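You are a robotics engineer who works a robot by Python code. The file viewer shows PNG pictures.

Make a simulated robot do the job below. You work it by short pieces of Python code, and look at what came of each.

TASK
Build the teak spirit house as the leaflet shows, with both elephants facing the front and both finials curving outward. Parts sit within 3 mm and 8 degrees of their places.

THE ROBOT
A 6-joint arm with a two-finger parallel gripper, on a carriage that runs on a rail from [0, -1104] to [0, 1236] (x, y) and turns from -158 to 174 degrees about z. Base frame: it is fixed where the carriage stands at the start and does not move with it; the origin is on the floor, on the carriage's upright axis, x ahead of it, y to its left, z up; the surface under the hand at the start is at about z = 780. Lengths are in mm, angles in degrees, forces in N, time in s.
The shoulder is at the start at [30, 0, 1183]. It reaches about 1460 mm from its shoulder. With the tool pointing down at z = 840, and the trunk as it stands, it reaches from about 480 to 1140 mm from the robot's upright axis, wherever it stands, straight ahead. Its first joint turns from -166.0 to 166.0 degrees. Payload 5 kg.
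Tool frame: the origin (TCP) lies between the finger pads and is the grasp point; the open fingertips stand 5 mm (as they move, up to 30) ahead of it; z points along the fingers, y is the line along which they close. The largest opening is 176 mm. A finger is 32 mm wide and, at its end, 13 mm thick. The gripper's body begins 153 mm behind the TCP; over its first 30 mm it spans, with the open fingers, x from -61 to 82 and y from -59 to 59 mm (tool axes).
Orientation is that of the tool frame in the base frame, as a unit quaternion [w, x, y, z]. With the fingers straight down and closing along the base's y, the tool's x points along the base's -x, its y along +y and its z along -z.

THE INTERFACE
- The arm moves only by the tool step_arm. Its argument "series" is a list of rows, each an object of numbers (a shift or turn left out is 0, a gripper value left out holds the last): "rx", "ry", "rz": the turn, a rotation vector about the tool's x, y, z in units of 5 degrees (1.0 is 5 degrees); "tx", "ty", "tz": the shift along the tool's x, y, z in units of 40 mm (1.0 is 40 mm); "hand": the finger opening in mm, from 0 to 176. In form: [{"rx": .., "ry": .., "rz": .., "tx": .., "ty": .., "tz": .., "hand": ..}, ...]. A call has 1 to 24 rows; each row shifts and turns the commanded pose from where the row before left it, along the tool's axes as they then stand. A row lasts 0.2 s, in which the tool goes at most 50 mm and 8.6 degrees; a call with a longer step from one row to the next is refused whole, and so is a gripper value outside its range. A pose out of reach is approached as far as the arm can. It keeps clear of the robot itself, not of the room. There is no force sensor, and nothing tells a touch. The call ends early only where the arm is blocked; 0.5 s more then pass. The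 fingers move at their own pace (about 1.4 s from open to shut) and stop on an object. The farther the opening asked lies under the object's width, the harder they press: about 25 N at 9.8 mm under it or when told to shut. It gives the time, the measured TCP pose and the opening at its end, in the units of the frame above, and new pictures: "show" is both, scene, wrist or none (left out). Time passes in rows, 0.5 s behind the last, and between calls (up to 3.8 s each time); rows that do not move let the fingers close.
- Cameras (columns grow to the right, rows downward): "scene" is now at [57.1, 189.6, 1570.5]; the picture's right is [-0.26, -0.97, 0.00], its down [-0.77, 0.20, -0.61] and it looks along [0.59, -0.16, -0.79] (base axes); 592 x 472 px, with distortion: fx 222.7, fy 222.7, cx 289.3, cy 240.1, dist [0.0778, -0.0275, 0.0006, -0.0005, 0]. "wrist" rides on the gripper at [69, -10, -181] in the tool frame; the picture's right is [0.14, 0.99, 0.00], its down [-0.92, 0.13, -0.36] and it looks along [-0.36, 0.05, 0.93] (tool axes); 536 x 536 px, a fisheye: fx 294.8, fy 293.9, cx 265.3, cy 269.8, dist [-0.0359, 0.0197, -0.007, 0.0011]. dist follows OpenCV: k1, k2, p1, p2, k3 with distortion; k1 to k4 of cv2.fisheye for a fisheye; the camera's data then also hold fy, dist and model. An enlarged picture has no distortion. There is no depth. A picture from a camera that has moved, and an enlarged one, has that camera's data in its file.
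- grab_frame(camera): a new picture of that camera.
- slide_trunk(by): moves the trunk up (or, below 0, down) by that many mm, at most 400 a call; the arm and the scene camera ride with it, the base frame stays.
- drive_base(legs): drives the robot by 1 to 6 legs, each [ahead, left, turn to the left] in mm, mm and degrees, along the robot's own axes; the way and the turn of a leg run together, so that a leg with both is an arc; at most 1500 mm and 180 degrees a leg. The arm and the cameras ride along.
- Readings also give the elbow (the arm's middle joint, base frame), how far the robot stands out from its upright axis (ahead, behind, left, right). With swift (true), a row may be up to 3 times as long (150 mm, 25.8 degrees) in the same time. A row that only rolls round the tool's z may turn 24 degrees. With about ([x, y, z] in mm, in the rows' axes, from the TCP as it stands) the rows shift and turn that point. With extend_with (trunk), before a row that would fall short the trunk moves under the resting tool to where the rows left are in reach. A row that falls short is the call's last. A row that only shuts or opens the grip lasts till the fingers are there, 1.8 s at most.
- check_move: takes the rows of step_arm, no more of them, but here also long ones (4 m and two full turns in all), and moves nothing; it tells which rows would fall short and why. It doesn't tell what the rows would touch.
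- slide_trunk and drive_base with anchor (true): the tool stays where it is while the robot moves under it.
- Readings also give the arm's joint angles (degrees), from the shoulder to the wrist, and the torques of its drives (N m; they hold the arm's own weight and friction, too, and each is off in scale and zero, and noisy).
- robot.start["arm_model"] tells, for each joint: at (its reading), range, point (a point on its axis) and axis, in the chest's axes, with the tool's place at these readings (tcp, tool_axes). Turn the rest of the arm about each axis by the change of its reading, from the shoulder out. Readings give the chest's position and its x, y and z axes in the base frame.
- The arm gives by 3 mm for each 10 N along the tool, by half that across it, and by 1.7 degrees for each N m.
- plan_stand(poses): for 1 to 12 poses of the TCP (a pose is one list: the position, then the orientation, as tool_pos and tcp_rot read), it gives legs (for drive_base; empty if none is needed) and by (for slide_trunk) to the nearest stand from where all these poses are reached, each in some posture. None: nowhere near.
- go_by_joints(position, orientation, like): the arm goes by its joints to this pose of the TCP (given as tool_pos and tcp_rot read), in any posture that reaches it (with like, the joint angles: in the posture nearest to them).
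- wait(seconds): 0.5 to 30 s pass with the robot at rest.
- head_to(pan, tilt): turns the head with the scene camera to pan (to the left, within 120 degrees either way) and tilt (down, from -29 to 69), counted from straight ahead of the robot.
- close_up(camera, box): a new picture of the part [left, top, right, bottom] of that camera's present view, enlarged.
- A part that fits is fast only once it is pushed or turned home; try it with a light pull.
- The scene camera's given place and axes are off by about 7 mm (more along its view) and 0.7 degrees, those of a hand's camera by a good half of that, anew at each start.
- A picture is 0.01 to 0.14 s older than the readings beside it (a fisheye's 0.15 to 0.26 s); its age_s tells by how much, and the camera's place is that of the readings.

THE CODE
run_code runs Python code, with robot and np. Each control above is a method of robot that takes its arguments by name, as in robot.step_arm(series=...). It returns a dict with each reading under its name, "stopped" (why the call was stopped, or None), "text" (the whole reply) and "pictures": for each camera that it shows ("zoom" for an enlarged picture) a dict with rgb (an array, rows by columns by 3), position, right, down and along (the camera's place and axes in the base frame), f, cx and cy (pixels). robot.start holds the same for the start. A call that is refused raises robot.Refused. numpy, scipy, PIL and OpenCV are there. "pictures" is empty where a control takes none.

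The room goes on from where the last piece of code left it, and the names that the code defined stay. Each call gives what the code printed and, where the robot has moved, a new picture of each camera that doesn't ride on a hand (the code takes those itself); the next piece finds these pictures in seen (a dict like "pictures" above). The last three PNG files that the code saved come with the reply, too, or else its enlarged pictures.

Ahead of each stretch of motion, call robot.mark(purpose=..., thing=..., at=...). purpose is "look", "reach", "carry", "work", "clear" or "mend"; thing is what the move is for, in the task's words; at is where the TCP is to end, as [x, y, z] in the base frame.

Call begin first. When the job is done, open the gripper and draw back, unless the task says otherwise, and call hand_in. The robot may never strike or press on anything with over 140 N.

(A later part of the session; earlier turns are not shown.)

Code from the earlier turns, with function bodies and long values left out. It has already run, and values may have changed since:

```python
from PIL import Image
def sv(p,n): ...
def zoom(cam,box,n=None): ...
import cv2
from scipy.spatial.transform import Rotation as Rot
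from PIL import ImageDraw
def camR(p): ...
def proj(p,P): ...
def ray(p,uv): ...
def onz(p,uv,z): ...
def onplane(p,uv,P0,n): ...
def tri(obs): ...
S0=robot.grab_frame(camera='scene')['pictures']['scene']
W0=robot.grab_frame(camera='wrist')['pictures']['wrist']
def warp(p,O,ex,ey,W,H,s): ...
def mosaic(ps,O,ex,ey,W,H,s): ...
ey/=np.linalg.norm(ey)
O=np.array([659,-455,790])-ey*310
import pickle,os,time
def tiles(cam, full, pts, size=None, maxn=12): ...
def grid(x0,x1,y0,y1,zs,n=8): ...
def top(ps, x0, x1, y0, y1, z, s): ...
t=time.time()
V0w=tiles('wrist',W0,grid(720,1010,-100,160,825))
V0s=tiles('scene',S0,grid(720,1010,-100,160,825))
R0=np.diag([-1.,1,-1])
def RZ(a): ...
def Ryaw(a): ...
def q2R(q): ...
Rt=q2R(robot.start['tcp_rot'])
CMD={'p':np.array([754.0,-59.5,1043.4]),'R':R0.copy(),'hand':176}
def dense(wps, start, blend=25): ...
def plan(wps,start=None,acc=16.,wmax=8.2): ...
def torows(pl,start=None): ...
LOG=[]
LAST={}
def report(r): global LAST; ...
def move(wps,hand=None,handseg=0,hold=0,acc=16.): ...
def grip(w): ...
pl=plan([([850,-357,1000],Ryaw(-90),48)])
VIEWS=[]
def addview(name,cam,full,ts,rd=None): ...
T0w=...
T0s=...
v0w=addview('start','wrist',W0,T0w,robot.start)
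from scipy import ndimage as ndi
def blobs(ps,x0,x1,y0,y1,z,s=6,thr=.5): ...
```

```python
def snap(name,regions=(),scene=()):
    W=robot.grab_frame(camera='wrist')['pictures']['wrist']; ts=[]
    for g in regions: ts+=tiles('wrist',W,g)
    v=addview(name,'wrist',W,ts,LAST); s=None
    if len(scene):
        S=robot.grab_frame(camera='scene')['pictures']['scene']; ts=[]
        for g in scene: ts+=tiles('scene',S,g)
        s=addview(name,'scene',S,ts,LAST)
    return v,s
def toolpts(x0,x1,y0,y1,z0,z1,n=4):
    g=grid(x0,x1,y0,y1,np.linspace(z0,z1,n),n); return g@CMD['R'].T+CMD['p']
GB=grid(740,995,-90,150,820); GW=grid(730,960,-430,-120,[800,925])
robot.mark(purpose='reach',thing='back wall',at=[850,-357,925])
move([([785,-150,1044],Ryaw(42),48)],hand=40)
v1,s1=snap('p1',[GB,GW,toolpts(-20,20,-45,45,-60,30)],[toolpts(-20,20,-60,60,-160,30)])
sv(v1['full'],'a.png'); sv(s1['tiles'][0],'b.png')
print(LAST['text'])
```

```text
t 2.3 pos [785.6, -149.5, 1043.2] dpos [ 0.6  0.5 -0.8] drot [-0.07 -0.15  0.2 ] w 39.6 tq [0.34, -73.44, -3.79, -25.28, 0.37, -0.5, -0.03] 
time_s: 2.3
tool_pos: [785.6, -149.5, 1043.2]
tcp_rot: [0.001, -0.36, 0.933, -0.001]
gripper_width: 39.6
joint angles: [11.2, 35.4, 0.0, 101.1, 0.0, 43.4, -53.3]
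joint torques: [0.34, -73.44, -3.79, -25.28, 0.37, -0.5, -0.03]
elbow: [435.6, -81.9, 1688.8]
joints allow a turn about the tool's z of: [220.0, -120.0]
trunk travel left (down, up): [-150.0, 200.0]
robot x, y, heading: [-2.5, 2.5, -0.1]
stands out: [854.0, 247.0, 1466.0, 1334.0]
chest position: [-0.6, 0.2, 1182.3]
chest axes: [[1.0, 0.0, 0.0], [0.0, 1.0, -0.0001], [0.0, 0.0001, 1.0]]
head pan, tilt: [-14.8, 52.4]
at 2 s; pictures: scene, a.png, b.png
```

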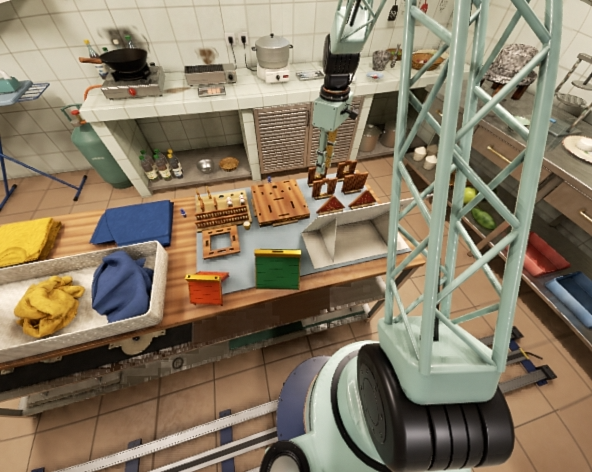

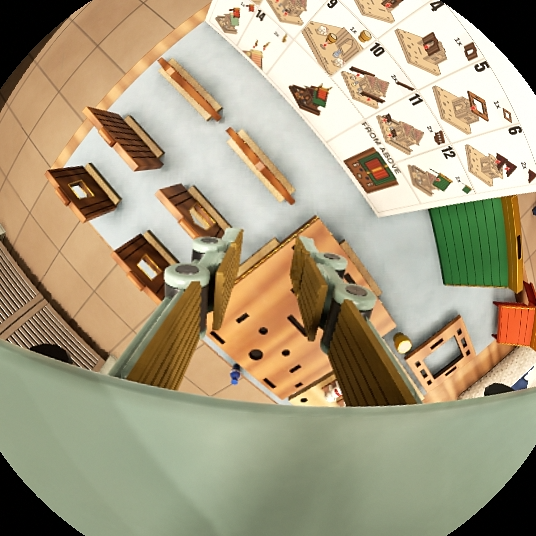

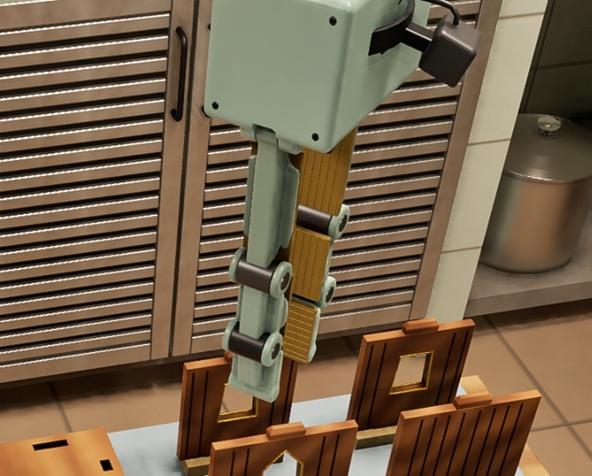

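```python
Lp=np.array([O+np.array([0,1,0])*a+ey*b for a in np.linspace(0,440,12) for b in np.linspace(0,320,10)])
W1=v1['full']; LZ2=[zoom('wrist',b) for b in ([200,0,330,130],[280,0,410,130],[360,30,490,160],[400,60,530,190],[330,0,530,200])]
Image.fromarray(mosaic(LZ2,O-ey*20,[0,1,0],ey,440*3,340*3,3)).save('a.png')
print(blobs(v1['tiles'],725,1000,-100,160,819))
Image.fromarray(top(v1['tiles'],710,1030,-120,180,819,2.5)).save('b.png')
for v in (v0w,v1):
    rd=v['rd']; Rt=q2R(rd['tcp_rot']); W=v['full']
    print(Rt.T@(W['position']-np.array(rd['tool_pos'])), v['cmd'][1].T@(W['position']-v['cmd'][0]), np.round(camR(W)@Rt,4).tolist())
```

```text
[[997.35  31.67   5.54  23.39 131.42]
 [982.27  98.97   8.71  30.92 269.31]
 [982.24 -37.85   8.68  30.88 268.03]
 [956.09  30.35  21.38  21.27 476.33]
 [932.19 -73.14  52.5   31.68 138.92]
 [944.01 139.1   14.86   8.72 129.31]
 [923.97 -40.21  22.91   8.67 198.64]
 [923.86 100.65  22.8    8.79 200.56]
 [913.89   0.02  12.71  12.73 169.39]
 [913.84  60.27  12.67  12.73 168.89]
 [800.27 -96.93 146.62   3.88 503.64]
 [850.92 146.68   7.66  27.89  51.17]
 [835.97 136.54  11.62  51.02 103.86]
 [822.33 135.49   9.57  49.81  95.11]
 [807.11 131.27   9.08  60.68  97.89]
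 [790.83 132.32   6.46  63.02 195.03]
 [774.93 -46.11   7.83  25.    94.64]
 [767.32 101.64  18.88  85.69 546.03]
 [764.23  32.75   7.27  22.16  49.67]
 [757.67  -2.32  11.43  14.98 148.69]
 [752.4   14.43   9.45  21.8  195.14]
 [745.64  49.53   7.27  17.55  72.83]
 [742.55 153.76  16.9    7.24 121.78]
 [730.39 -57.36   7.29  47.02 197.5 ]
 [730.52  98.82   4.76  62.19 221.19]]
[  68.32   -8.76 -181.  ] [  68.3   -8.4 -181.4] [[0.1352, 0.9908, 0.0005], [-0.9237, 0.1263, -0.3617], [-0.3585, 0.0485, 0.9322]]
[  68.84   -8.59 -181.86] [  68.24   -8.39 -181.  ] [[0.136, 0.9907, -0.0014], [-0.9233, 0.1262, -0.3626], [-0.359, 0.0507, 0.932]]
at 2 s; pictures: a.png, b.png
```

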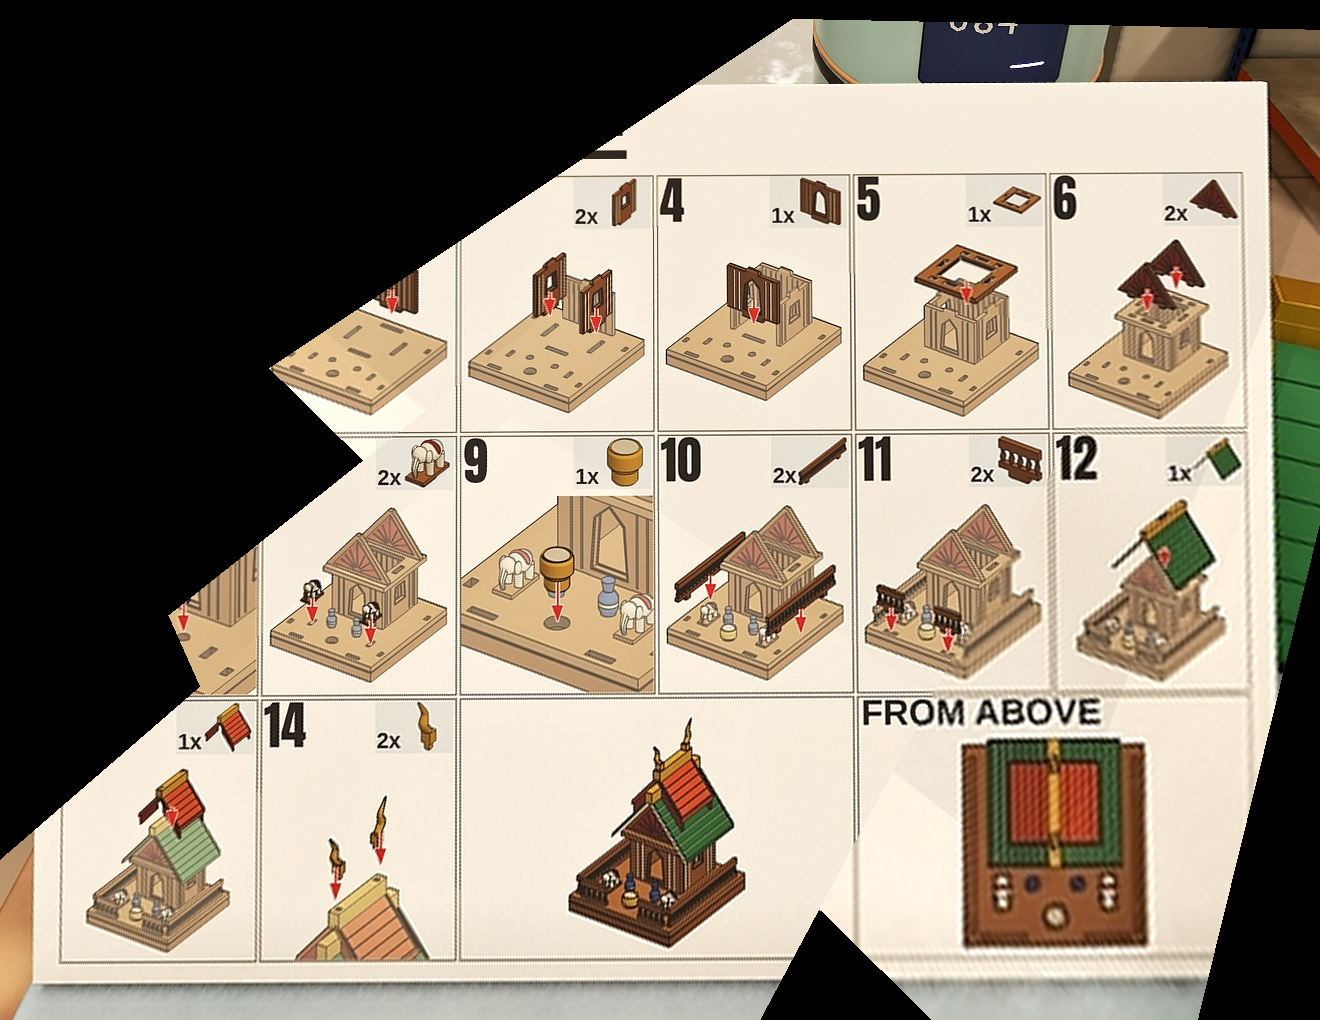

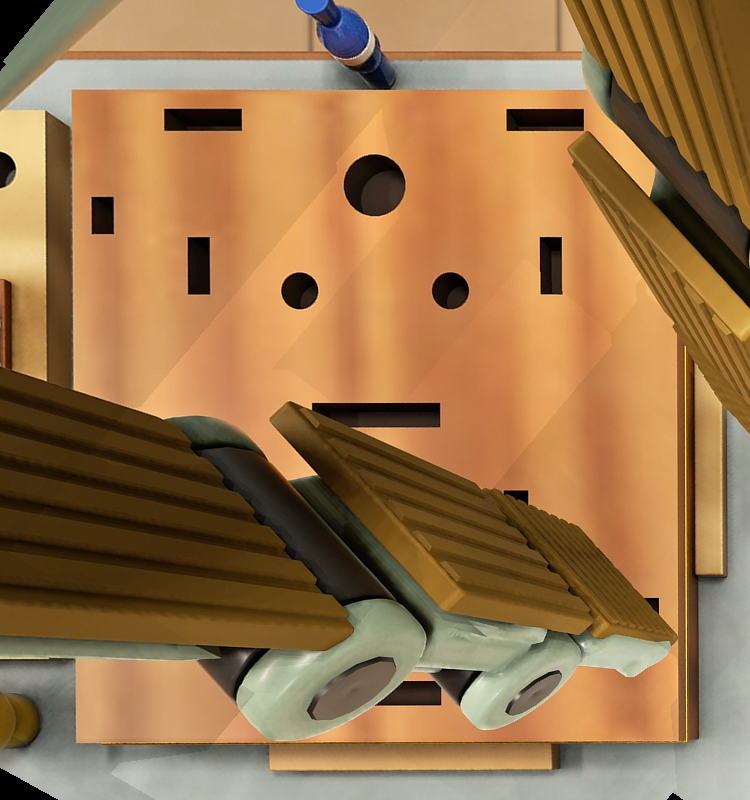

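```python
move([([835,-275,1025],Ryaw(90),48)])
v2,s2=snap('p2',[GB,GW],[toolpts(-20,20,-60,60,-160,30)])
sv(v2['full'],'a.png'); Image.fromarray(top(v2['tiles'],710,1030,-120,180,819,2.5)).save('b.png')
Image.fromarray(top(v2['tiles'],700,1000,-450,-100,920,2.5)).save('c.png')
for v in (v2,):
    rd=v['rd']; Rt=q2R(rd['tcp_rot']); W=v['full']
    print(Rt.T@(W['position']-np.array(rd['tool_pos'])), v['cmd'][1].T@(W['position']-v['cmd'][0]), np.round(camR(W)@Rt,4).tolist())
```

```text
t 4.6 pos [834.6, -275.3, 1024.4] dpos [-0.4 -0.3 -0.6] drot [ 0.16 -0.    0.  ] w 39.6 tq [0.48, -81.57, -3.67, -26.67, 0.39, -0.61, 0.0] 
[  67.89  -10.8  -181.49] [  68.7  -10.4 -180.7] [[0.1371, 0.9906, 0.0004], [-0.9239, 0.1281, -0.3605], [-0.3572, 0.049, 0.9327]]
at 5 s; pictures: scene, a.png, b.png, c.png
```

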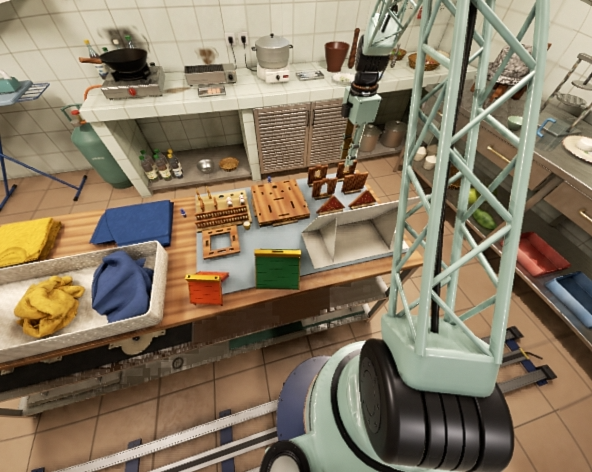

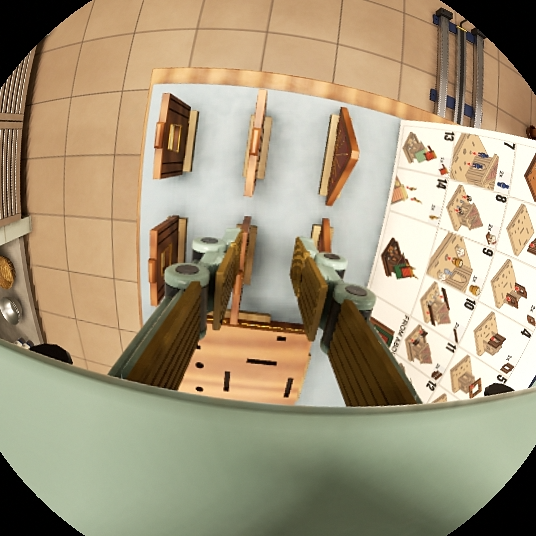

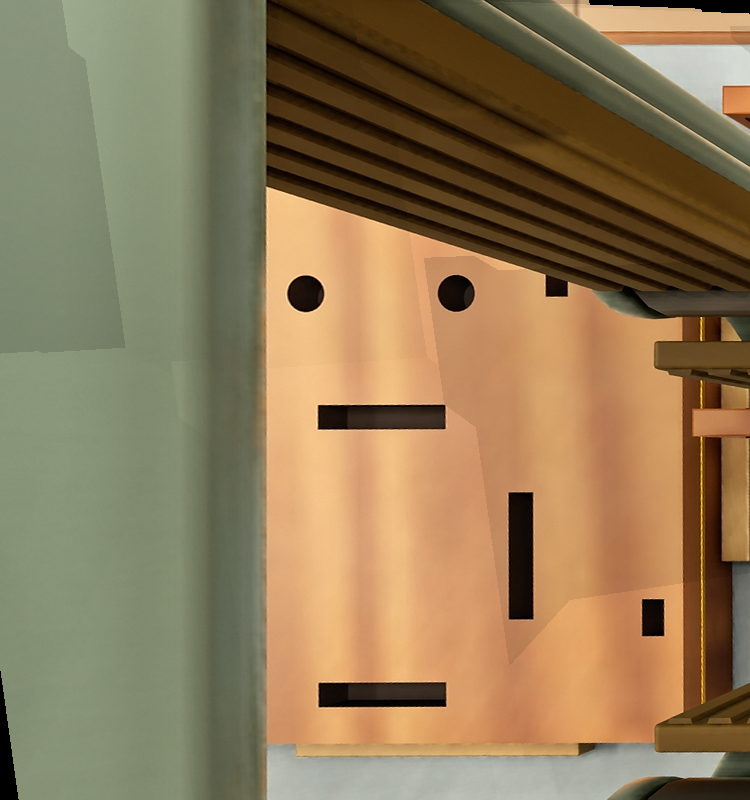

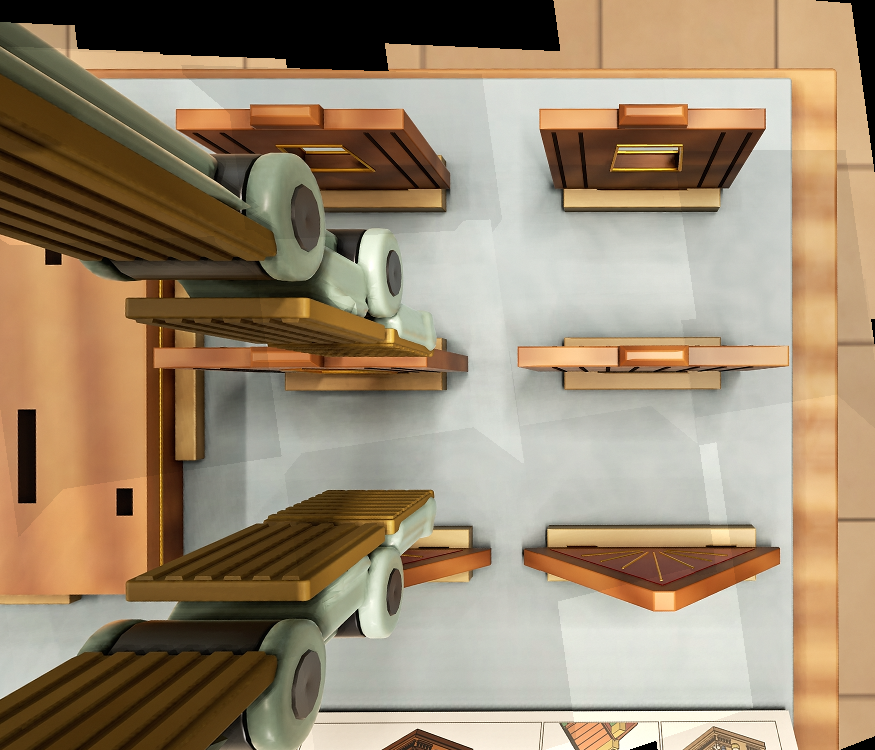

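```python
from scipy.optimize import least_squares
def rv(v): return Rot.from_rotvec(np.radians(v)).as_matrix()
def rvd(R): return np.degrees(Rot.from_matrix(R).as_rotvec())
def orth(M):
    u,_,vt=np.linalg.svd(M); return u@vt
def setpose(v,pos,Rc):
    if 'nom' not in v: v['nom']=(np.array(v['full']['position'],float),orth(camR(v['full'])))
    v['pose']=(np.array(pos,float),Rc)
    for p in [v['full']]+v['tiles']:
        p['position']=np.array(pos,float); p['right'],p['down'],p['along']=Rc[0].copy(),Rc[1].copy(),Rc[2].copy()
def initview(v):
    if 'nom' not in v: setpose(v,v['full']['position'],orth(camR(v['full'])))
for v in VIEWS: initview(v)
def rect(cx,cy,lx,ly,z=0,n=None):
    c=[[cx-lx/2,cy-ly/2,z],[cx+lx/2,cy-ly/2,z],[cx+lx/2,cy+ly/2,z],[cx-lx/2,cy+ly/2,z]]
    return [(c[i],c[(i+1)%4]) for i in range(4)]
def circ(cx,cy,r,z=0,n=12):
    o=[]
    for a in np.arange(n)*2*np.pi/n:
        m=np.array([cx+r*np.cos(a),cy+r*np.sin(a),z]); t=np.array([-np.sin(a),np.cos(a),0])*r*.12; o.append((m-t,m+t))
    return o
SLOT=dict(back=(-110.5,0,9.6,50.6),front=(.5,0,9.6,50.6),sideL=(-55,55.5,50.6,9.6),sideR=(-55,-55.5,50.6,9.6),
 rL1=(80,108,14.6,8.6),rL2=(-80,108,14.6,8.6),rR1=(80,-108,14.6,8.6),rR2=(-80,-108,14.6,8.6),fL=(118,68,8.6,30.6),fR=(118,-68,8.6,30.6),eL=(60,70,22.6,8.6),eR=(60,-70,22.6,8.6))
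HOLE=dict(vL=(50,30,7.3),vR=(50,-30,7.3),pot=(92,0,12.3))
def basesegs(skip=(),outer=False):
    s=[]
    for k,a in SLOT.items():
        if k not in skip: s+=rect(*a)
    for k,a in HOLE.items():
        if k not in skip: s+=circ(*a)
    if outer: s+=rect(0,0,260,240)
    return np.array(s,float)
def place(segs,pose):
    return np.array(segs,float)@RZ(pose[3]).T+np.array(pose[:3])
def edgeobs(v,segs,search=1.5,step=4.,minc=12,pol=0,maxn=12,trim=.12):
    # returns (segment index, t, ray in camera axes, strength); pol +1: brighter to the right of A->B seen from above
    pos,Rc=v['pose']; out=[]
    for p in v['tiles']:
        if 'f32' not in p: p['f32']=p['rgb'].astype(np.float32)
    for si,(A,B) in enumerate(segs):
        L=np.linalg.norm(B-A); n=int(np.clip(L*(1-2*trim)/step,1,maxn)); ts=trim+(1-2*trim)*(np.arange(n)+.5)/n
        for t in ts:
            P=A+t*(B-A); best=None
            for p in v['tiles']:
                h,w=p['rgb'].shape[:2]; c=Rc@(P-pos)
                if c[2]<=1: continue
                uv=np.array([p['cx']+p['f']*c[0]/c[2],p['cy']+p['f']*c[1]/c[2]]); m=min(uv[0],w-uv[0],uv[1],h-uv[1]); sp=search*p['f']/c[2]
                if m>sp+8 and (best is None or p['f']*(1+m*1e-3)>best[0]): best=(p['f']*(1+m*1e-3),p,uv,sp)
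            if best is None: continue
            _,p,uv,sp=best; d=proj(p,P+(B-A)/L)[0]-uv; k=np.linalg.norm(d)
            if k<1e-3: continue
            d/=k; nn=np.array([-d[1],d[0]]); sp=max(sp,2.5); hl=min(5,k*L*(1-2*trim)/n/2)
            ss=np.arange(-sp-2,sp+2.01,.25); al=np.linspace(-hl,hl,7)
            X=(uv[0]+ss[None]*nn[0]+al[:,None]*d[0]).astype(np.float32); Y=(uv[1]+ss[None]*nn[1]+al[:,None]*d[1]).astype(np.float32)
            pr=cv2.remap(p['f32'],X,Y,cv2.INTER_LINEAR).mean(0); g=ndi.gaussian_filter1d(pr,3,axis=0,order=1,mode='nearest')*4
            gm=np.sqrt((g**2).sum(1)) if pol==0 else np.maximum(pol*g.sum(1)/1.73,0)
            gi=gm[8:-8]; i=int(np.argmax(gi))+8
            if gm[i]<minc or i<=8 or i>=len(gm)-9: continue
            den=gm[i-1]-2*gm[i]+gm[i+1]; o=ss[i]+(.25*.5*(gm[i-1]-gm[i+1])/den if den<0 else 0)
            q=uv+o*nn; r=np.array([(q[0]-p['cx'])/p['f'],(q[1]-p['cy'])/p['f'],1]); out.append((si,t,r/np.linalg.norm(r),gm[i]))
    if not out: return None
    return dict(si=np.array([o[0] for o in out]),t=np.array([o[1] for o in out]),r=np.array([o[2] for o in out]),g=np.array([o[3] for o in out]))
def eres(ob,segs,pos,Rc):
    A=segs[ob['si'],0]-pos; B=segs[ob['si'],1]-pos; n=np.cross(A,B); n/=np.linalg.norm(n,axis=1)[:,None]
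    dist=np.linalg.norm(A+ob['t'][:,None]*(B-A),axis=1)
    return ((ob['r']@Rc)*n).sum(1)*dist   # mm
def pnp(v,segs,searches=(5,2,.8,.5),prior=(3,.5),pol=0,minc=20,verbose=True):
    pos0,Rc0=v['pose']; x=np.zeros(6)
    for s in searches:
        ob=edgeobs(v,segs,s,pol=pol,minc=minc)
        f=lambda x:np.r_[eres(ob,segs,pos0+x[:3],Rc0@rv(x[3:]).T)/(.12*s+.03),x[:3]/prior[0],x[3:]/prior[1]]
        x=least_squares(f,x,loss='cauchy').x; setpose(v,pos0+x[:3],Rc0@rv(x[3:]).T)
    r=eres(ob,segs,*v['pose'])
    if verbose: print(v['name'],v['cam'],'d',x,'n',len(r),'inl',(abs(r)<.2).sum(),'med',np.median(abs(r)).round(3))
    return ob
BP=np.array([864.5,29.4,819.5,0.])
bs=place(basesegs(),BP)
OBS={}
for v in (v0w,v1,v2): OBS[id(v)]=pnp(v,bs,pol=1)
```

```text
start wrist d [ 0.17  0.03  1.38 -0.01  0.23 -0.08] n 184 inl 182 med 0.052
p1 wrist d [ 2.31  2.6   1.17 -0.29  0.25 -0.18] n 116 inl 115 med 0.057
p2 wrist d [ 0.44  4.19  2.67 -0.34 -0.03 -0.17] n 95 inl 95 med 0.05
at 5 s; pictures: none, as the robot has not moved
```

```python
def gridded(im,x0,x1,y0,y1,s,st=10):
    I=Image.fromarray(im); d=ImageDraw.Draw(I,'RGBA')
    for x in np.arange(np.ceil(x0/st)*st,x1,st):
        d.line([(0,(x1-x)*s),(I.width,(x1-x)*s)],fill=(0,255,255,70)); d.text((2,(x1-x)*s-10),str(int(x)),fill=(255,0,255,255))
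    for y in np.arange(np.ceil(y0/st)*st,y1,st):
        d.line([((y1-y)*s,0),((y1-y)*s,I.height)],fill=(0,255,255,70)); d.text(((y1-y)*s+2,2),str(int(y)),fill=(255,0,255,255))
    return I
def topg(v,x0,x1,y0,y1,z,s,st=10): return gridded(top(v['tiles'],x0,x1,y0,y1,z,s),x0,x1,y0,y1,s,st)
def hcat(ims,n=None):
    ims=[Image.fromarray(i) if isinstance(i,np.ndarray) else i for i in ims]
    o=Image.new('RGB',(sum(i.width for i in ims),max(i.height for i in ims))); x=0
    for i in ims: o.paste(i,(x,0)); x+=i.width
    if n: o.save(n)
    return o
def vcat(ims,n=None):
    ims=[Image.fromarray(i) if isinstance(i,np.ndarray) else i for i in ims]
    o=Image.new('RGB',(max(i.width for i in ims),sum(i.height for i in ims))); y=0
    for i in ims: o.paste(i,(0,y)); y+=i.height
    if n: o.save(n)
    return o
topg(v1,720,1000,-450,-110,890,3,20).save('a.png'); topg(v2,720,1000,-450,-110,890,3,20).save('b.png'); topg(v0w,720,1000,-450,-110,890,3,20).save('c.png')
```

```text
at 5 s; pictures: a.png, b.png, c.png
```

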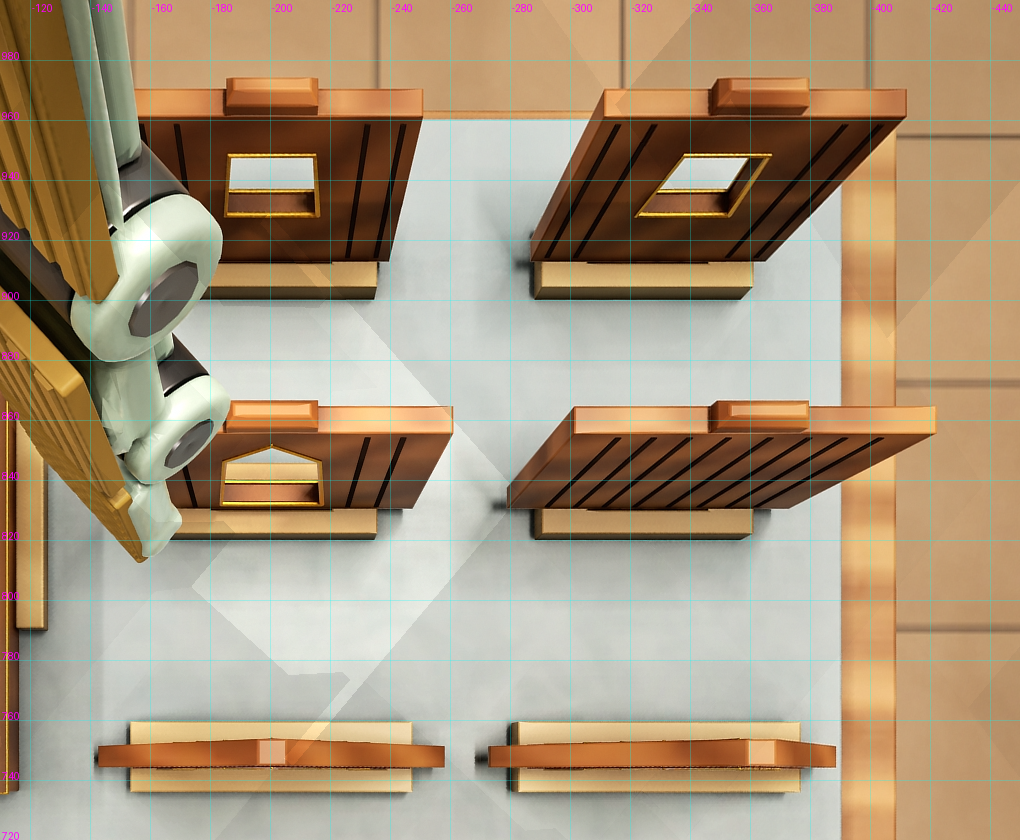

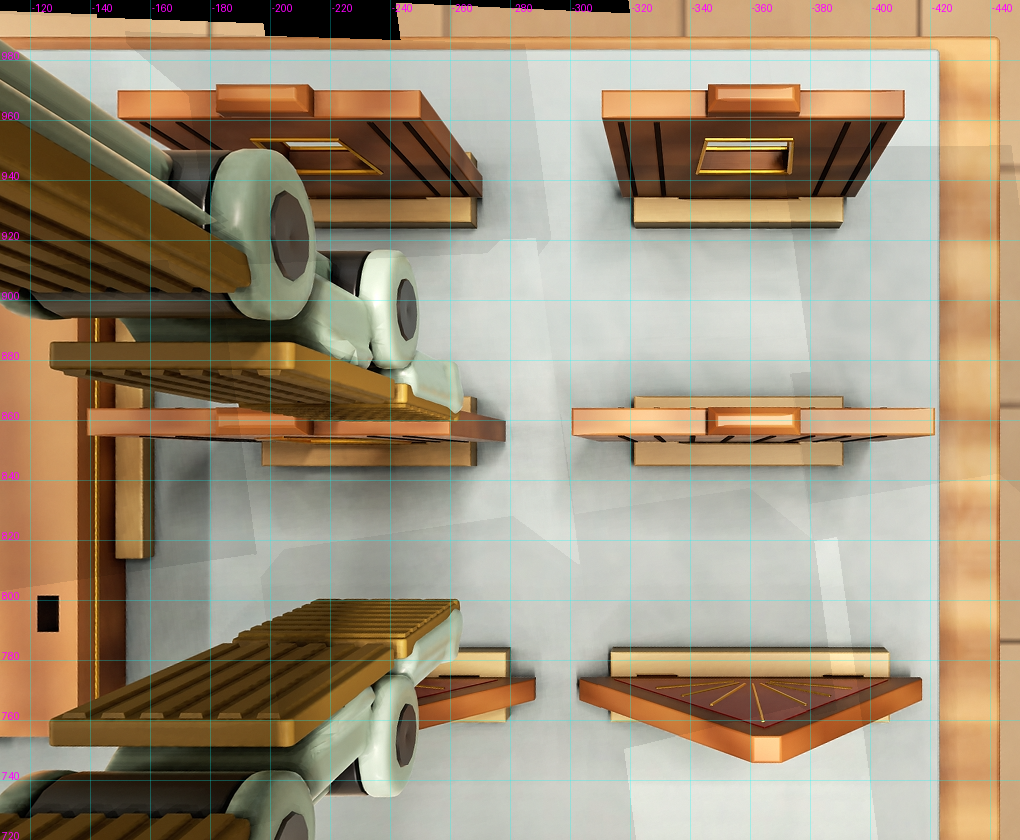

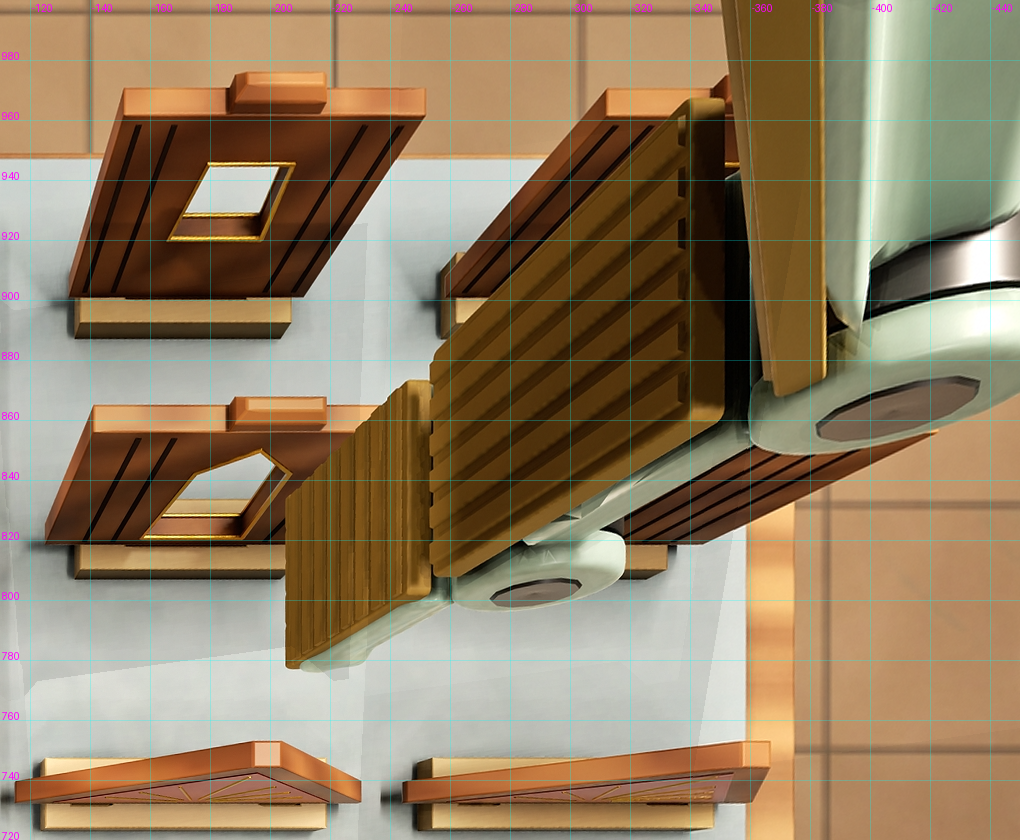

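```python
def walltop(W,T=9.,tab=17):
    h=W/2;t=T/2; s=[]
    for sg in (1,-1):
        s+=[([t,sg*tab,0],[t,sg*h,0]),([-t,sg*tab,0],[-t,sg*h,0]),([-t,sg*h,0],[t,sg*h,0])]
    return np.array(s,float)
OBJ={'base':dict(segs=basesegs(),pose=BP.copy(),pol=1),
 'back':dict(segs=walltop(120),pose=np.array([859.7,-361,891,0.])),'door':dict(segs=walltop(120),pose=np.array([860,-200.5,891,0.])),
 'win1':dict(segs=walltop(100.4),pose=np.array([965.5,-200.5,891,0.])),'win2':dict(segs=walltop(100.4),pose=np.array([965.5,-361,891,0.]))}
MOUNT=[np.array([69.,-10,-181]),orth(camR(v0w['full'])*0+np.array([[0.1361,0.9907,0],[-0.9236,0.1269,-0.3616],[-0.3582,0.0494,0.9323]]))]
NOMM=[MOUNT[0].copy(),MOUNT[1].copy()]
def toolprior(v):
    rd=v['rd']; Rr=orth(q2R(rd['tcp_rot'])); pr=np.array(rd['tool_pos'],float); pc,Rc=v['cmd']
    Rk=v['nom'][1].T@NOMM[1]; pk=v['nom'][0]-Rk@NOMM[0]
    if v.get('loaded'): return (pr+pk)/2,orth(Rr+Rk)
    return (pr+pk+pc)/3,orth(Rr+Rk+Rc)
def tool2cam(p,R,M=None):
    M=M or MOUNT; return p+R@M[0],M[1]@R.T
def cam2tool(pos,Rc,M=None):
    M=M or MOUNT; R=Rc.T@M[1]; return pos-R@M[0],R
def observe(v,names,search=1.2):
    v.setdefault('obs',{})
    for n in names:
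        o=OBJ[n]; ob=edgeobs(v,place(o['segs'],o['pose']),search,pol=o.get('pol',0),minc=o.get('minc',14))
        if ob is not None: ob['segs']=o['segs']; v['obs'][n]=ob
def bundle(views,names,sig=.1,verbose=True):
    pri=[toolprior(v) for v in views]; nv=len(views)
    x0=np.r_[MOUNT[0]-NOMM[0],rvd(MOUNT[1]@NOMM[1].T),np.concatenate([OBJ[n]['pose'] for n in names]),np.zeros(6*nv)]
    def unpack(x):
        M=[NOMM[0]+x[:3],rv(x[3:6])@NOMM[1]]; P={n:x[6+4*i:10+4*i] for i,n in enumerate(names)}; k=6+4*len(names)
        C=[tool2cam(pri[i][0]+x[k+6*i:k+6*i+3],rv(x[k+6*i+3:k+6*i+6])@pri[i][1],M) for i in range(nv)]
        return M,P,C,x[k:].reshape(-1,6)
    def f(x):
        M,P,C,D=unpack(x); r=[x[:3]/3,x[3:6]/.4,(D/np.array([.35,.35,.35,.07,.07,.07])).ravel()]
        for v,c in zip(views,C):
            for n,ob in v.get('obs',{}).items():
                e=eres(ob,place(ob['segs'],P[n] if n in P else OBJ[n]['pose']),*c)/sig
                r.append(np.sign(e)*np.sqrt(np.log1p(e*e))*.7)
        if EXTRA: r.append(EXTRA(M))
        return np.concatenate(r)
    s=least_squares(f,x0); M,P,C,D=unpack(s.x); MOUNT[0],MOUNT[1]=M
    for n in names: OBJ[n]['pose']=P[n].copy()
    for v,c in zip(views,C): setpose(v,*c)
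    sd=np.sqrt(np.diag(np.linalg.pinv(s.jac.T@s.jac)))
    if verbose:
        print('mount',M[0],s.x[3:6],'sd',sd[:6])
        for i,n in enumerate(names): print(n,P[n],'sd',sd[6+4*i:10+4*i])
        for v,d in zip(views,D): print(v['name'],d,{n:(len(ob['si']),int((abs(eres(ob,place(ob['segs'],OBJ[n]['pose']),*v['pose']))<.2).sum())) for n,ob in v.get('obs',{}).items()})
EXTRA=None
WV=[v0w,v1,v2]; NM=['base','back','door','win1','win2']
for v in WV: observe(v,NM[1:],1.8); observe(v,['base'],.6)
bundle(WV,NM,.3,False)
for v in WV: observe(v,NM,.8)
bundle(WV,NM)
```

```text
mount [  67.24  -11.06 -181.11] [-0.26  0.09 -0.28] sd [0.52 1.16 3.   0.05 0.12 0.29]
base [865.63  26.55 817.9   -0.21] sd [0.89 0.43 3.01 0.31]
back [ 859.43 -363.44  890.25   -0.2 ] sd [1.33 0.47 3.02 0.31]
door [ 859.6  -203.61  891.22   -0.18] sd [0.56 0.46 3.01 0.31]
win1 [ 964.86 -203.77  890.63   -0.19] sd [0.56 0.49 3.02 0.31]
win2 [ 964.27 -363.91  890.62   -0.17] sd [1.34 0.49 3.02 0.31]
start [-0.1  -0.19  0.   -0.01 -0.02  0.01] {'back': (4, 1), 'door': (22, 21), 'win1': (26, 20), 'win2': (12, 10), 'base': (184, 183)}
p1 [ 0.07  0.34 -0.26 -0.04  0.04 -0.  ] {'back': (34, 29), 'door': (18, 15), 'win1': (25, 24), 'win2': (26, 18), 'base': (115, 113)}
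p2 [ 0.04 -0.16  0.26  0.03  0.02 -0.02] {'back': (32, 13), 'door': (27, 9), 'win1': (26, 26), 'win2': (26, 25), 'base': (96, 95)}
at 5 s; pictures: none, as the robot has not moved
```

```python
def toolview(v):
    # copies of the tiles with the camera placed in the tool frame
    ts=[]
    for p in v['tiles']+[v['full']]:
        q=dict(p); q['position']=MOUNT[0].copy(); q['right'],q['down'],q['along']=MOUNT[1]; ts.append(q)
    return dict(name=v['name']+'_tool',cam='wrist',tiles=ts[:-1],full=ts[-1],pose=(MOUNT[0].copy(),MOUNT[1].copy()),nom=None)
def planeimg(ts,O,ex,ey,a0,a1,b0,b1,s,st=10,labs=(1,1)):
    ex=np.array(ex,float);ey=np.array(ey,float)
    im=mosaic(ts,np.array(O,float)+ex*a0+ey*b0,ex,ey,int((a1-a0)*s),int((b1-b0)*s),s)
    I=Image.fromarray(im); d=ImageDraw.Draw(I,'RGBA')
    if st:
        for a in np.arange(np.ceil(a0/st)*st,a1,st):
            d.line([((a-a0)*s,0),((a-a0)*s,I.height)],fill=(0,255,255,70)); d.text(((a-a0)*s+2,2),str(int(a*labs[0])),fill=(255,0,255,255))
        for b in np.arange(np.ceil(b0/st)*st,b1,st):
            d.line([(0,(b-b0)*s),(I.width,(b-b0)*s)],fill=(0,255,255,70)); d.text((2,(b-b0)*s+1),str(int(b*labs[1])),fill=(255,0,255,255))
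    return I
t1=toolview(v1); t0=toolview(v0w)
planeimg(t1['tiles'],[16,0,0],[0,1,0],[0,0,1],-60,60,-100,45,6).save('a.png')
hcat([planeimg(t1['tiles'],[0,19.8,0],[1,0,0],[0,0,1],-30,30,-100,45,6),planeimg(t0['tiles'],[0,87.85,0],[1,0,0],[0,0,1],-30,30,-100,45,6),planeimg(t0['tiles'],[0,-87.85,0],[1,0,0],[0,0,1],-30,30,-100,45,6)],'b.png')
```

```text
at 5 s; pictures: a.png, b.png
```

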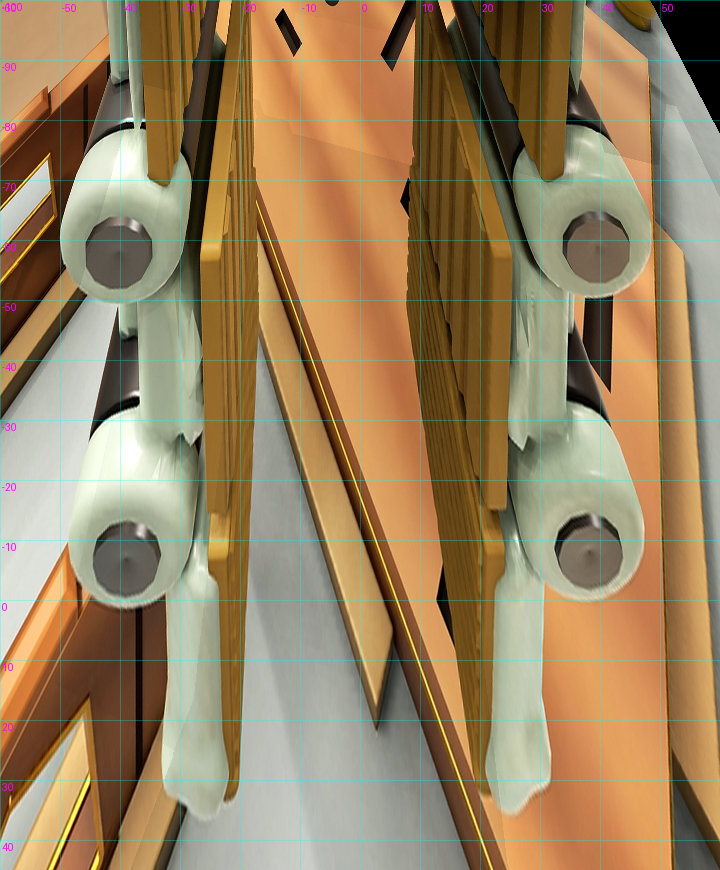

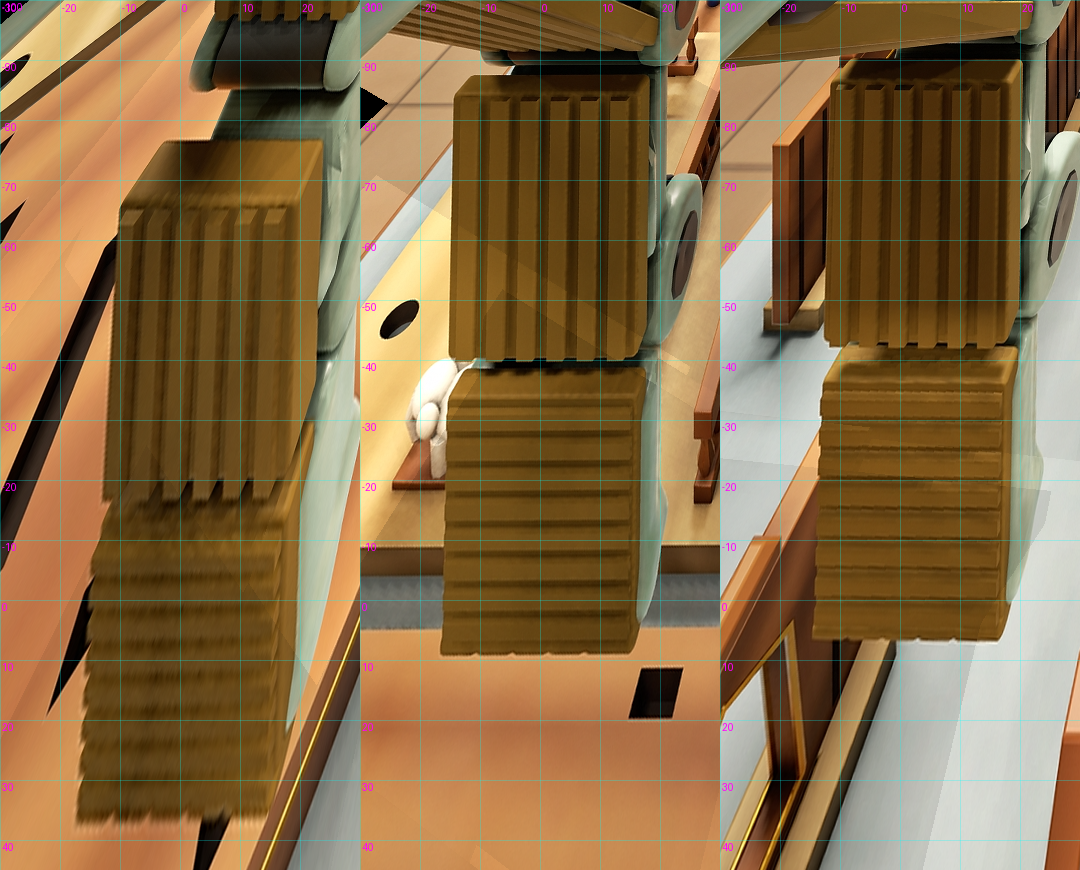

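```python
def camray(P): 
    r=MOUNT[1]@(np.array(P,float)-MOUNT[0]); return r/np.linalg.norm(r)
FK=[(camray(a),np.array(b,float)) for a,b in [((-16.7,87.85,9),(-16,87.85,5)),((15.3,87.85,9),(16,87.85,5)),((-14.7,-87.85,6.5),(-16,-87.85,5)),((16.8,-87.85,6.5),(16,-87.85,5))]]
FM=[(camray((-14.3,87.85,-84.2)),camray((-11.7,-87.85,-86.2)))]
FC=[(camray((16,-26.5,-58)),camray((16,25,-58))),(camray((16,-25.3,-8)),camray((16,23.8,-8)))]
def EXTRA(M):
    r=[]
    for d,P in FK:
        d=d@M[1]; w=P-M[0]; r+=list((w-d*(w@d))/.35)
    for a,b in FM:
        n=np.cross(a@M[1],b@M[1]); r.append(n[1]/np.linalg.norm(n)*176/.5)
    for a,b in FC:
        a=a@M[1];b=b@M[1]; r.append((M[0][1]+(16-M[0][0])*(a[1]/a[0]+b[1]/b[0])/2)/.2)
    return np.array(r)
bundle(WV,NM); print(EXTRA(MOUNT))
t1=toolview(v1)
planeimg(t1['tiles'],[16,0,0],[0,1,0],[0,0,1],-60,60,-100,45,6).save('a.png')
# wall faces
hcat([planeimg(v1['tiles'],[855,0,0],[0,-1,0],[0,0,-1],290,440,-910,-780,4,labs=(-1,-1)),planeimg(v2['tiles'],[753,0,0],[0,-1,0],[0,0,-1],280,450,-910,-780,4,labs=(-1,-1))],'b.png')
```

```text
mount [  67.13  -10.4  -184.1 ] [-0.28  0.1  -0.18] sd [0.25 0.22 0.4  0.05 0.05 0.08]
base [865.12  27.   820.76  -0.13] sd [0.38 0.27 0.47 0.09]
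back [ 859.31 -363.06  893.49   -0.12] sd [0.38 0.29 0.53 0.09]
door [ 859.29 -203.3   894.41   -0.11] sd [0.25 0.3  0.49 0.1 ]
win1 [ 964.6  -203.19  893.65   -0.11] sd [0.28 0.36 0.5  0.1 ]
win2 [ 964.24 -363.35  893.63   -0.09] sd [0.41 0.37 0.53 0.1 ]
start [-0.49 -0.45 -0.03  0.01 -0.01 -0.  ] {'back': (4, 1), 'door': (22, 21), 'win1': (26, 20), 'win2': (12, 11), 'base': (184, 182)}
p1 [ 0.13  0.26 -0.31 -0.02  0.05 -0.02] {'back': (34, 28), 'door': (18, 15), 'win1': (25, 24), 'win2': (26, 18), 'base': (115, 113)}
p2 [ 0.36  0.19  0.34  0.02  0.02 -0.05] {'back': (32, 13), 'door': (27, 9), 'win1': (26, 26), 'win2': (26, 25), 'base': (96, 95)}
[ 0.25 -0.14  0.18  0.81  0.02  0.21 -1.06  0.1  -0.42 -0.52  0.12 -0.09  0.81 -0.45 -0.64]
at 5 s; pictures: a.png, b.png
```

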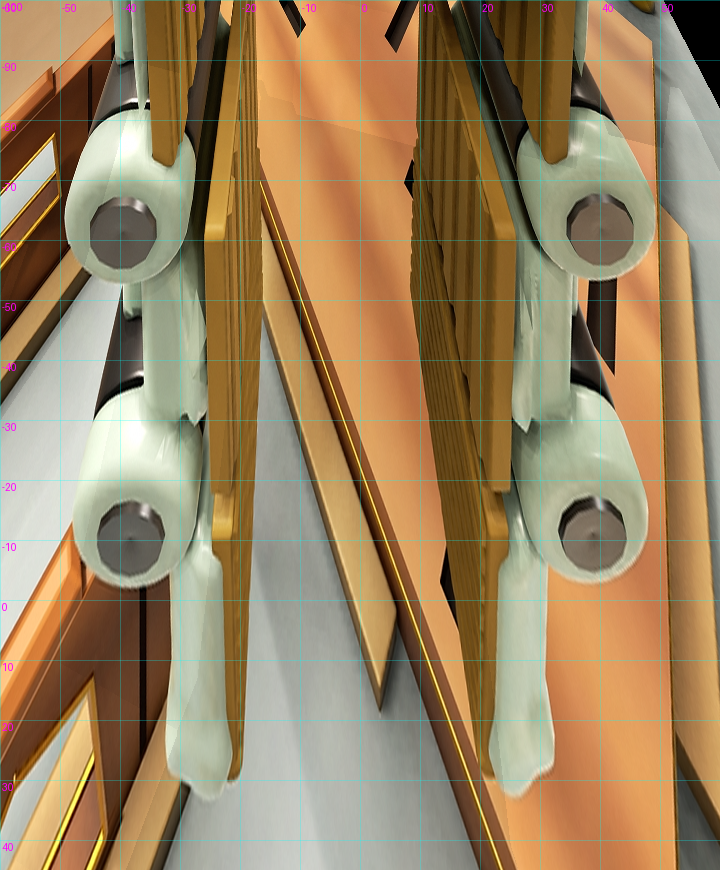

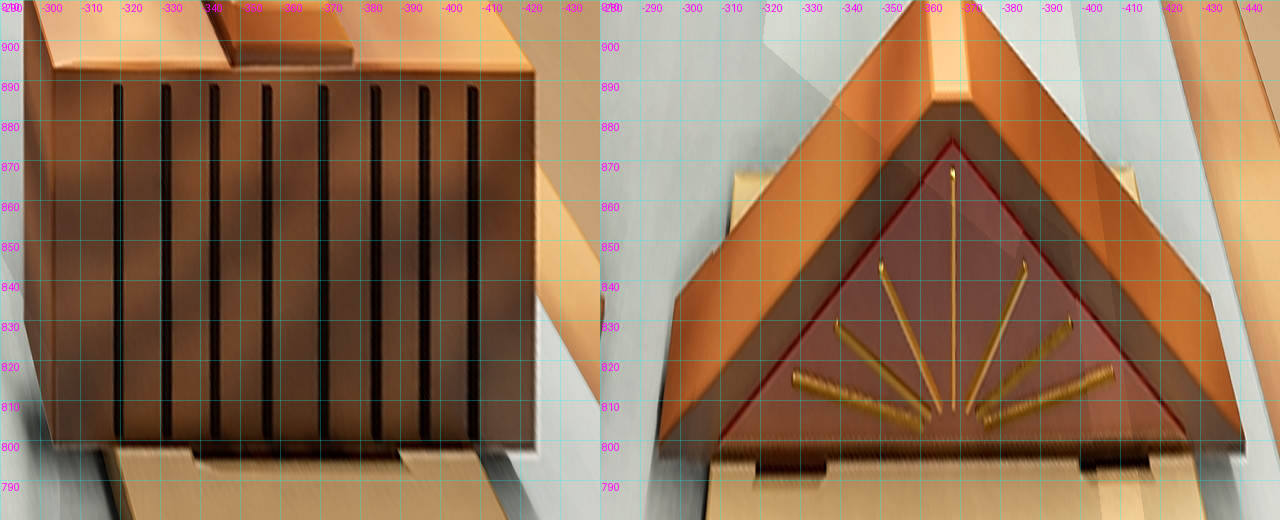

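```python
bw=OBJ['back']['pose']; Rg=Ryaw(90+bw[3])
move([([bw[0],bw[1],975],Rg,48,40),([bw[0],bw[1],bw[2]+10],Rg,25)])
v3,s3=snap('p3',[grid(730,975,-430,-290,[800,895]),grid(850,870,-270,-140,[895])],[toolpts(-60,60,-40,40,-20,110)])
sv(v3['full'],'a.png'); sv(s3['tiles'][0],'b.png')
initview(v3); setpose(v3,*tool2cam(*toolprior(v3)))
topg(v3,820,900,-440,-290,bw[2],6).save('c.png')
```

```text
t 6.7 pos [860.0, -364.1, 903.4] dpos [ 0.69 -1.04 -0.09] drot [ 0.16 -0.    0.12] w 39.6 tq [-1.21, -89.8, -4.17, -24.85, 0.34, -0.54, 0.01]
at 7 s; pictures: scene, a.png, b.png, c.png
```

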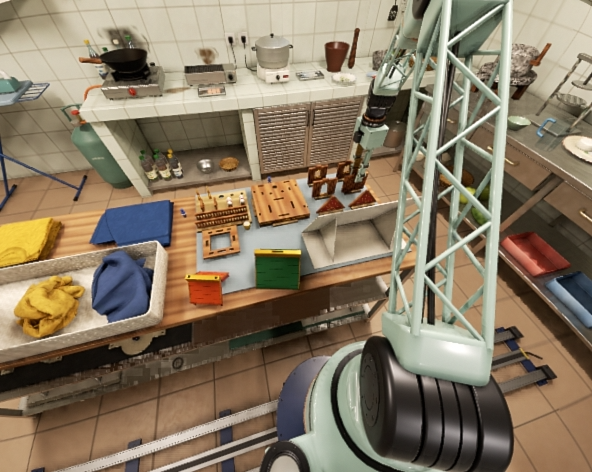

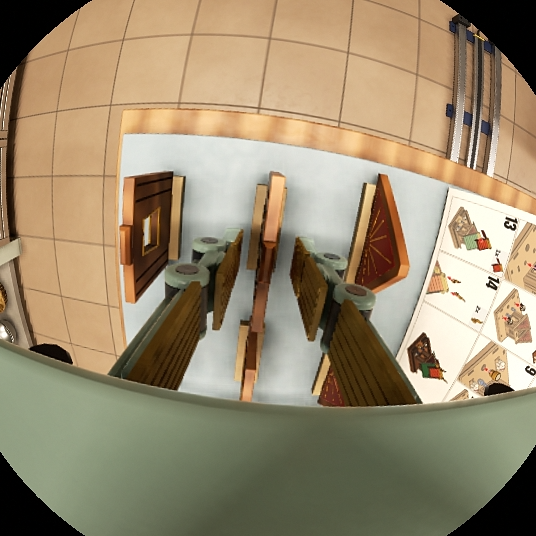

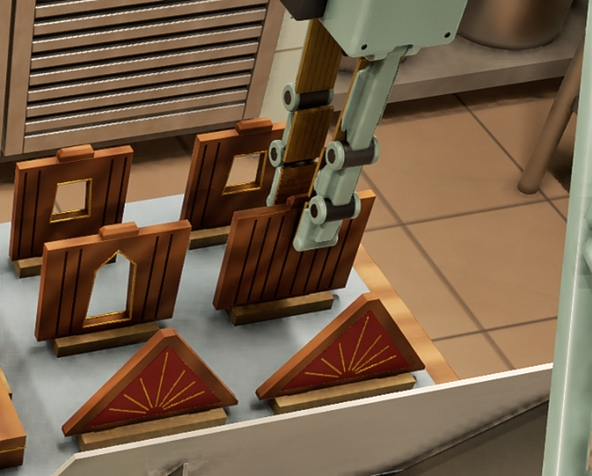

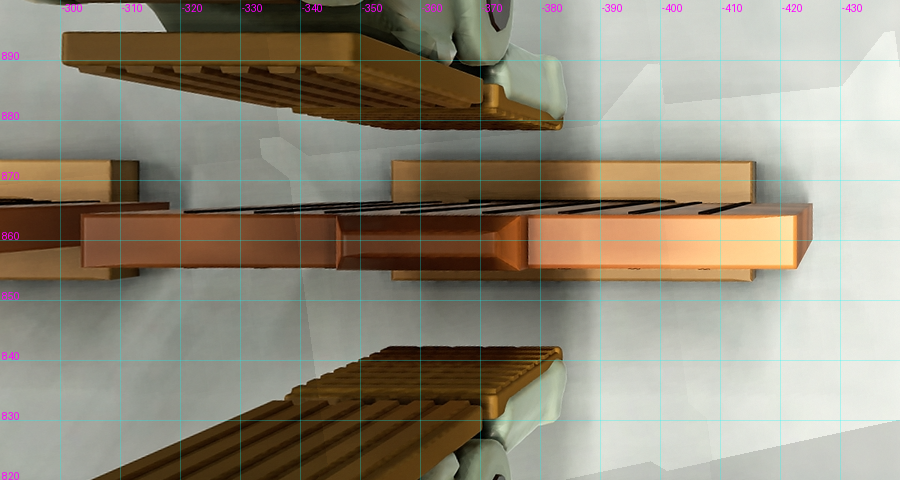

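```python
observe(v3,['back','win2','door'],1.2); WV.append(v3)
bundle(WV,NM,.2,False)
for v in WV: observe(v,NM,.6)
bundle(WV,NM)
tp,tR=cam2tool(*v3['pose']); print('tool',tp,rvd(tR@CMD['R'].T),'cmd',CMD['p'])
print('wall in tool',tR.T@(OBJ['back']['pose'][:3]-tp))
```

```text
mount [  67.13  -10.44 -184.04] [-0.27  0.09 -0.15] sd [0.24 0.21 0.39 0.05 0.05 0.07]
base [865.15  26.96 820.57  -0.1 ] sd [0.37 0.24 0.46 0.07]
back [ 859.54 -363.1   893.33   -0.09] sd [0.28 0.25 0.48 0.08]
door [ 859.74 -203.07  893.51   -0.07] sd [0.21 0.26 0.45 0.09]
win1 [ 964.67 -203.2   893.55   -0.08] sd [0.23 0.3  0.48 0.08]
win2 [ 964.23 -363.06  893.79   -0.05] sd [0.3  0.3  0.5  0.08]
start [-0.54 -0.48 -0.19  0.   -0.02 -0.02] {'back': (3, 1), 'door': (22, 22), 'win1': (26, 20), 'win2': (12, 9), 'base': (184, 182)}
p1 [ 0.29  0.15 -0.43 -0.03  0.08 -0.03] {'back': (34, 27), 'door': (18, 16), 'win1': (25, 24), 'win2': (26, 17), 'base': (115, 113)}
p2 [ 0.55  0.07  0.09  0.02  0.03 -0.06] {'back': (21, 13), 'door': (24, 13), 'win1': (26, 25), 'win2': (26, 25), 'base': (96, 95)}
p3 [-0.3   0.26  0.54  0.02 -0.02  0.04] {'back': (27, 15), 'win2': (26, 26), 'door': (12, 9)}
tool [ 859.2  -362.85  904.36] [ 0.12 -0.04  0.15] cmd [ 859.31 -363.06  903.49]
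wall in tool [ 0.27 -0.34 11.03]
at 7 s; pictures: none, as the robot has not moved
```

```python
grip(0)
def bw_(x,y,z=0): 
    b=OBJ['base']['pose']; return RZ(b[3])@np.array([x,y,z],float)+b[:3]
robot.mark(purpose='carry',thing='back wall',at=list(np.round(bw_(-110.5,0,106),1)))
p=CMD['p'].copy(); Rb=Ryaw(90+OBJ['base']['pose'][3]); h=bw_(-110.5,0,106+24)
move([(p+[0,0,20],CMD['R'],10,0),(p+[0,0,125],CMD['R'],48,50),([h[0],h[1]-30,1028],Rb,48,60),(h,Rb,30)])
v4,s4=snap('h_back',[GB,toolpts(-65,65,-8,8,5,115)],[toolpts(-60,60,-40,40,40,150)])
sv(v4['full'],'a.png'); sv(s4['tiles'][0],'b.png')
```

```text
t 7.5 pos [860.0, -364.1, 903.3] dpos [ 0.69 -1.04 -0.19] drot [ 0.16 -0.    0.12] w 8.8 tq [-0.88, -90.65, -3.85, -25.52, 0.46, -0.51, -0.27] 
t 11.2 pos [755.1, 26.8, 950.9] dpos [ 0.45 -0.36  0.33] drot [ 0.16 -0.    0.1 ] w 8.8 tq [0.25, -74.52, -4.21, -20.43, 0.43, -0.35, -0.05]
at 11 s; pictures: scene, a.png, b.png
```

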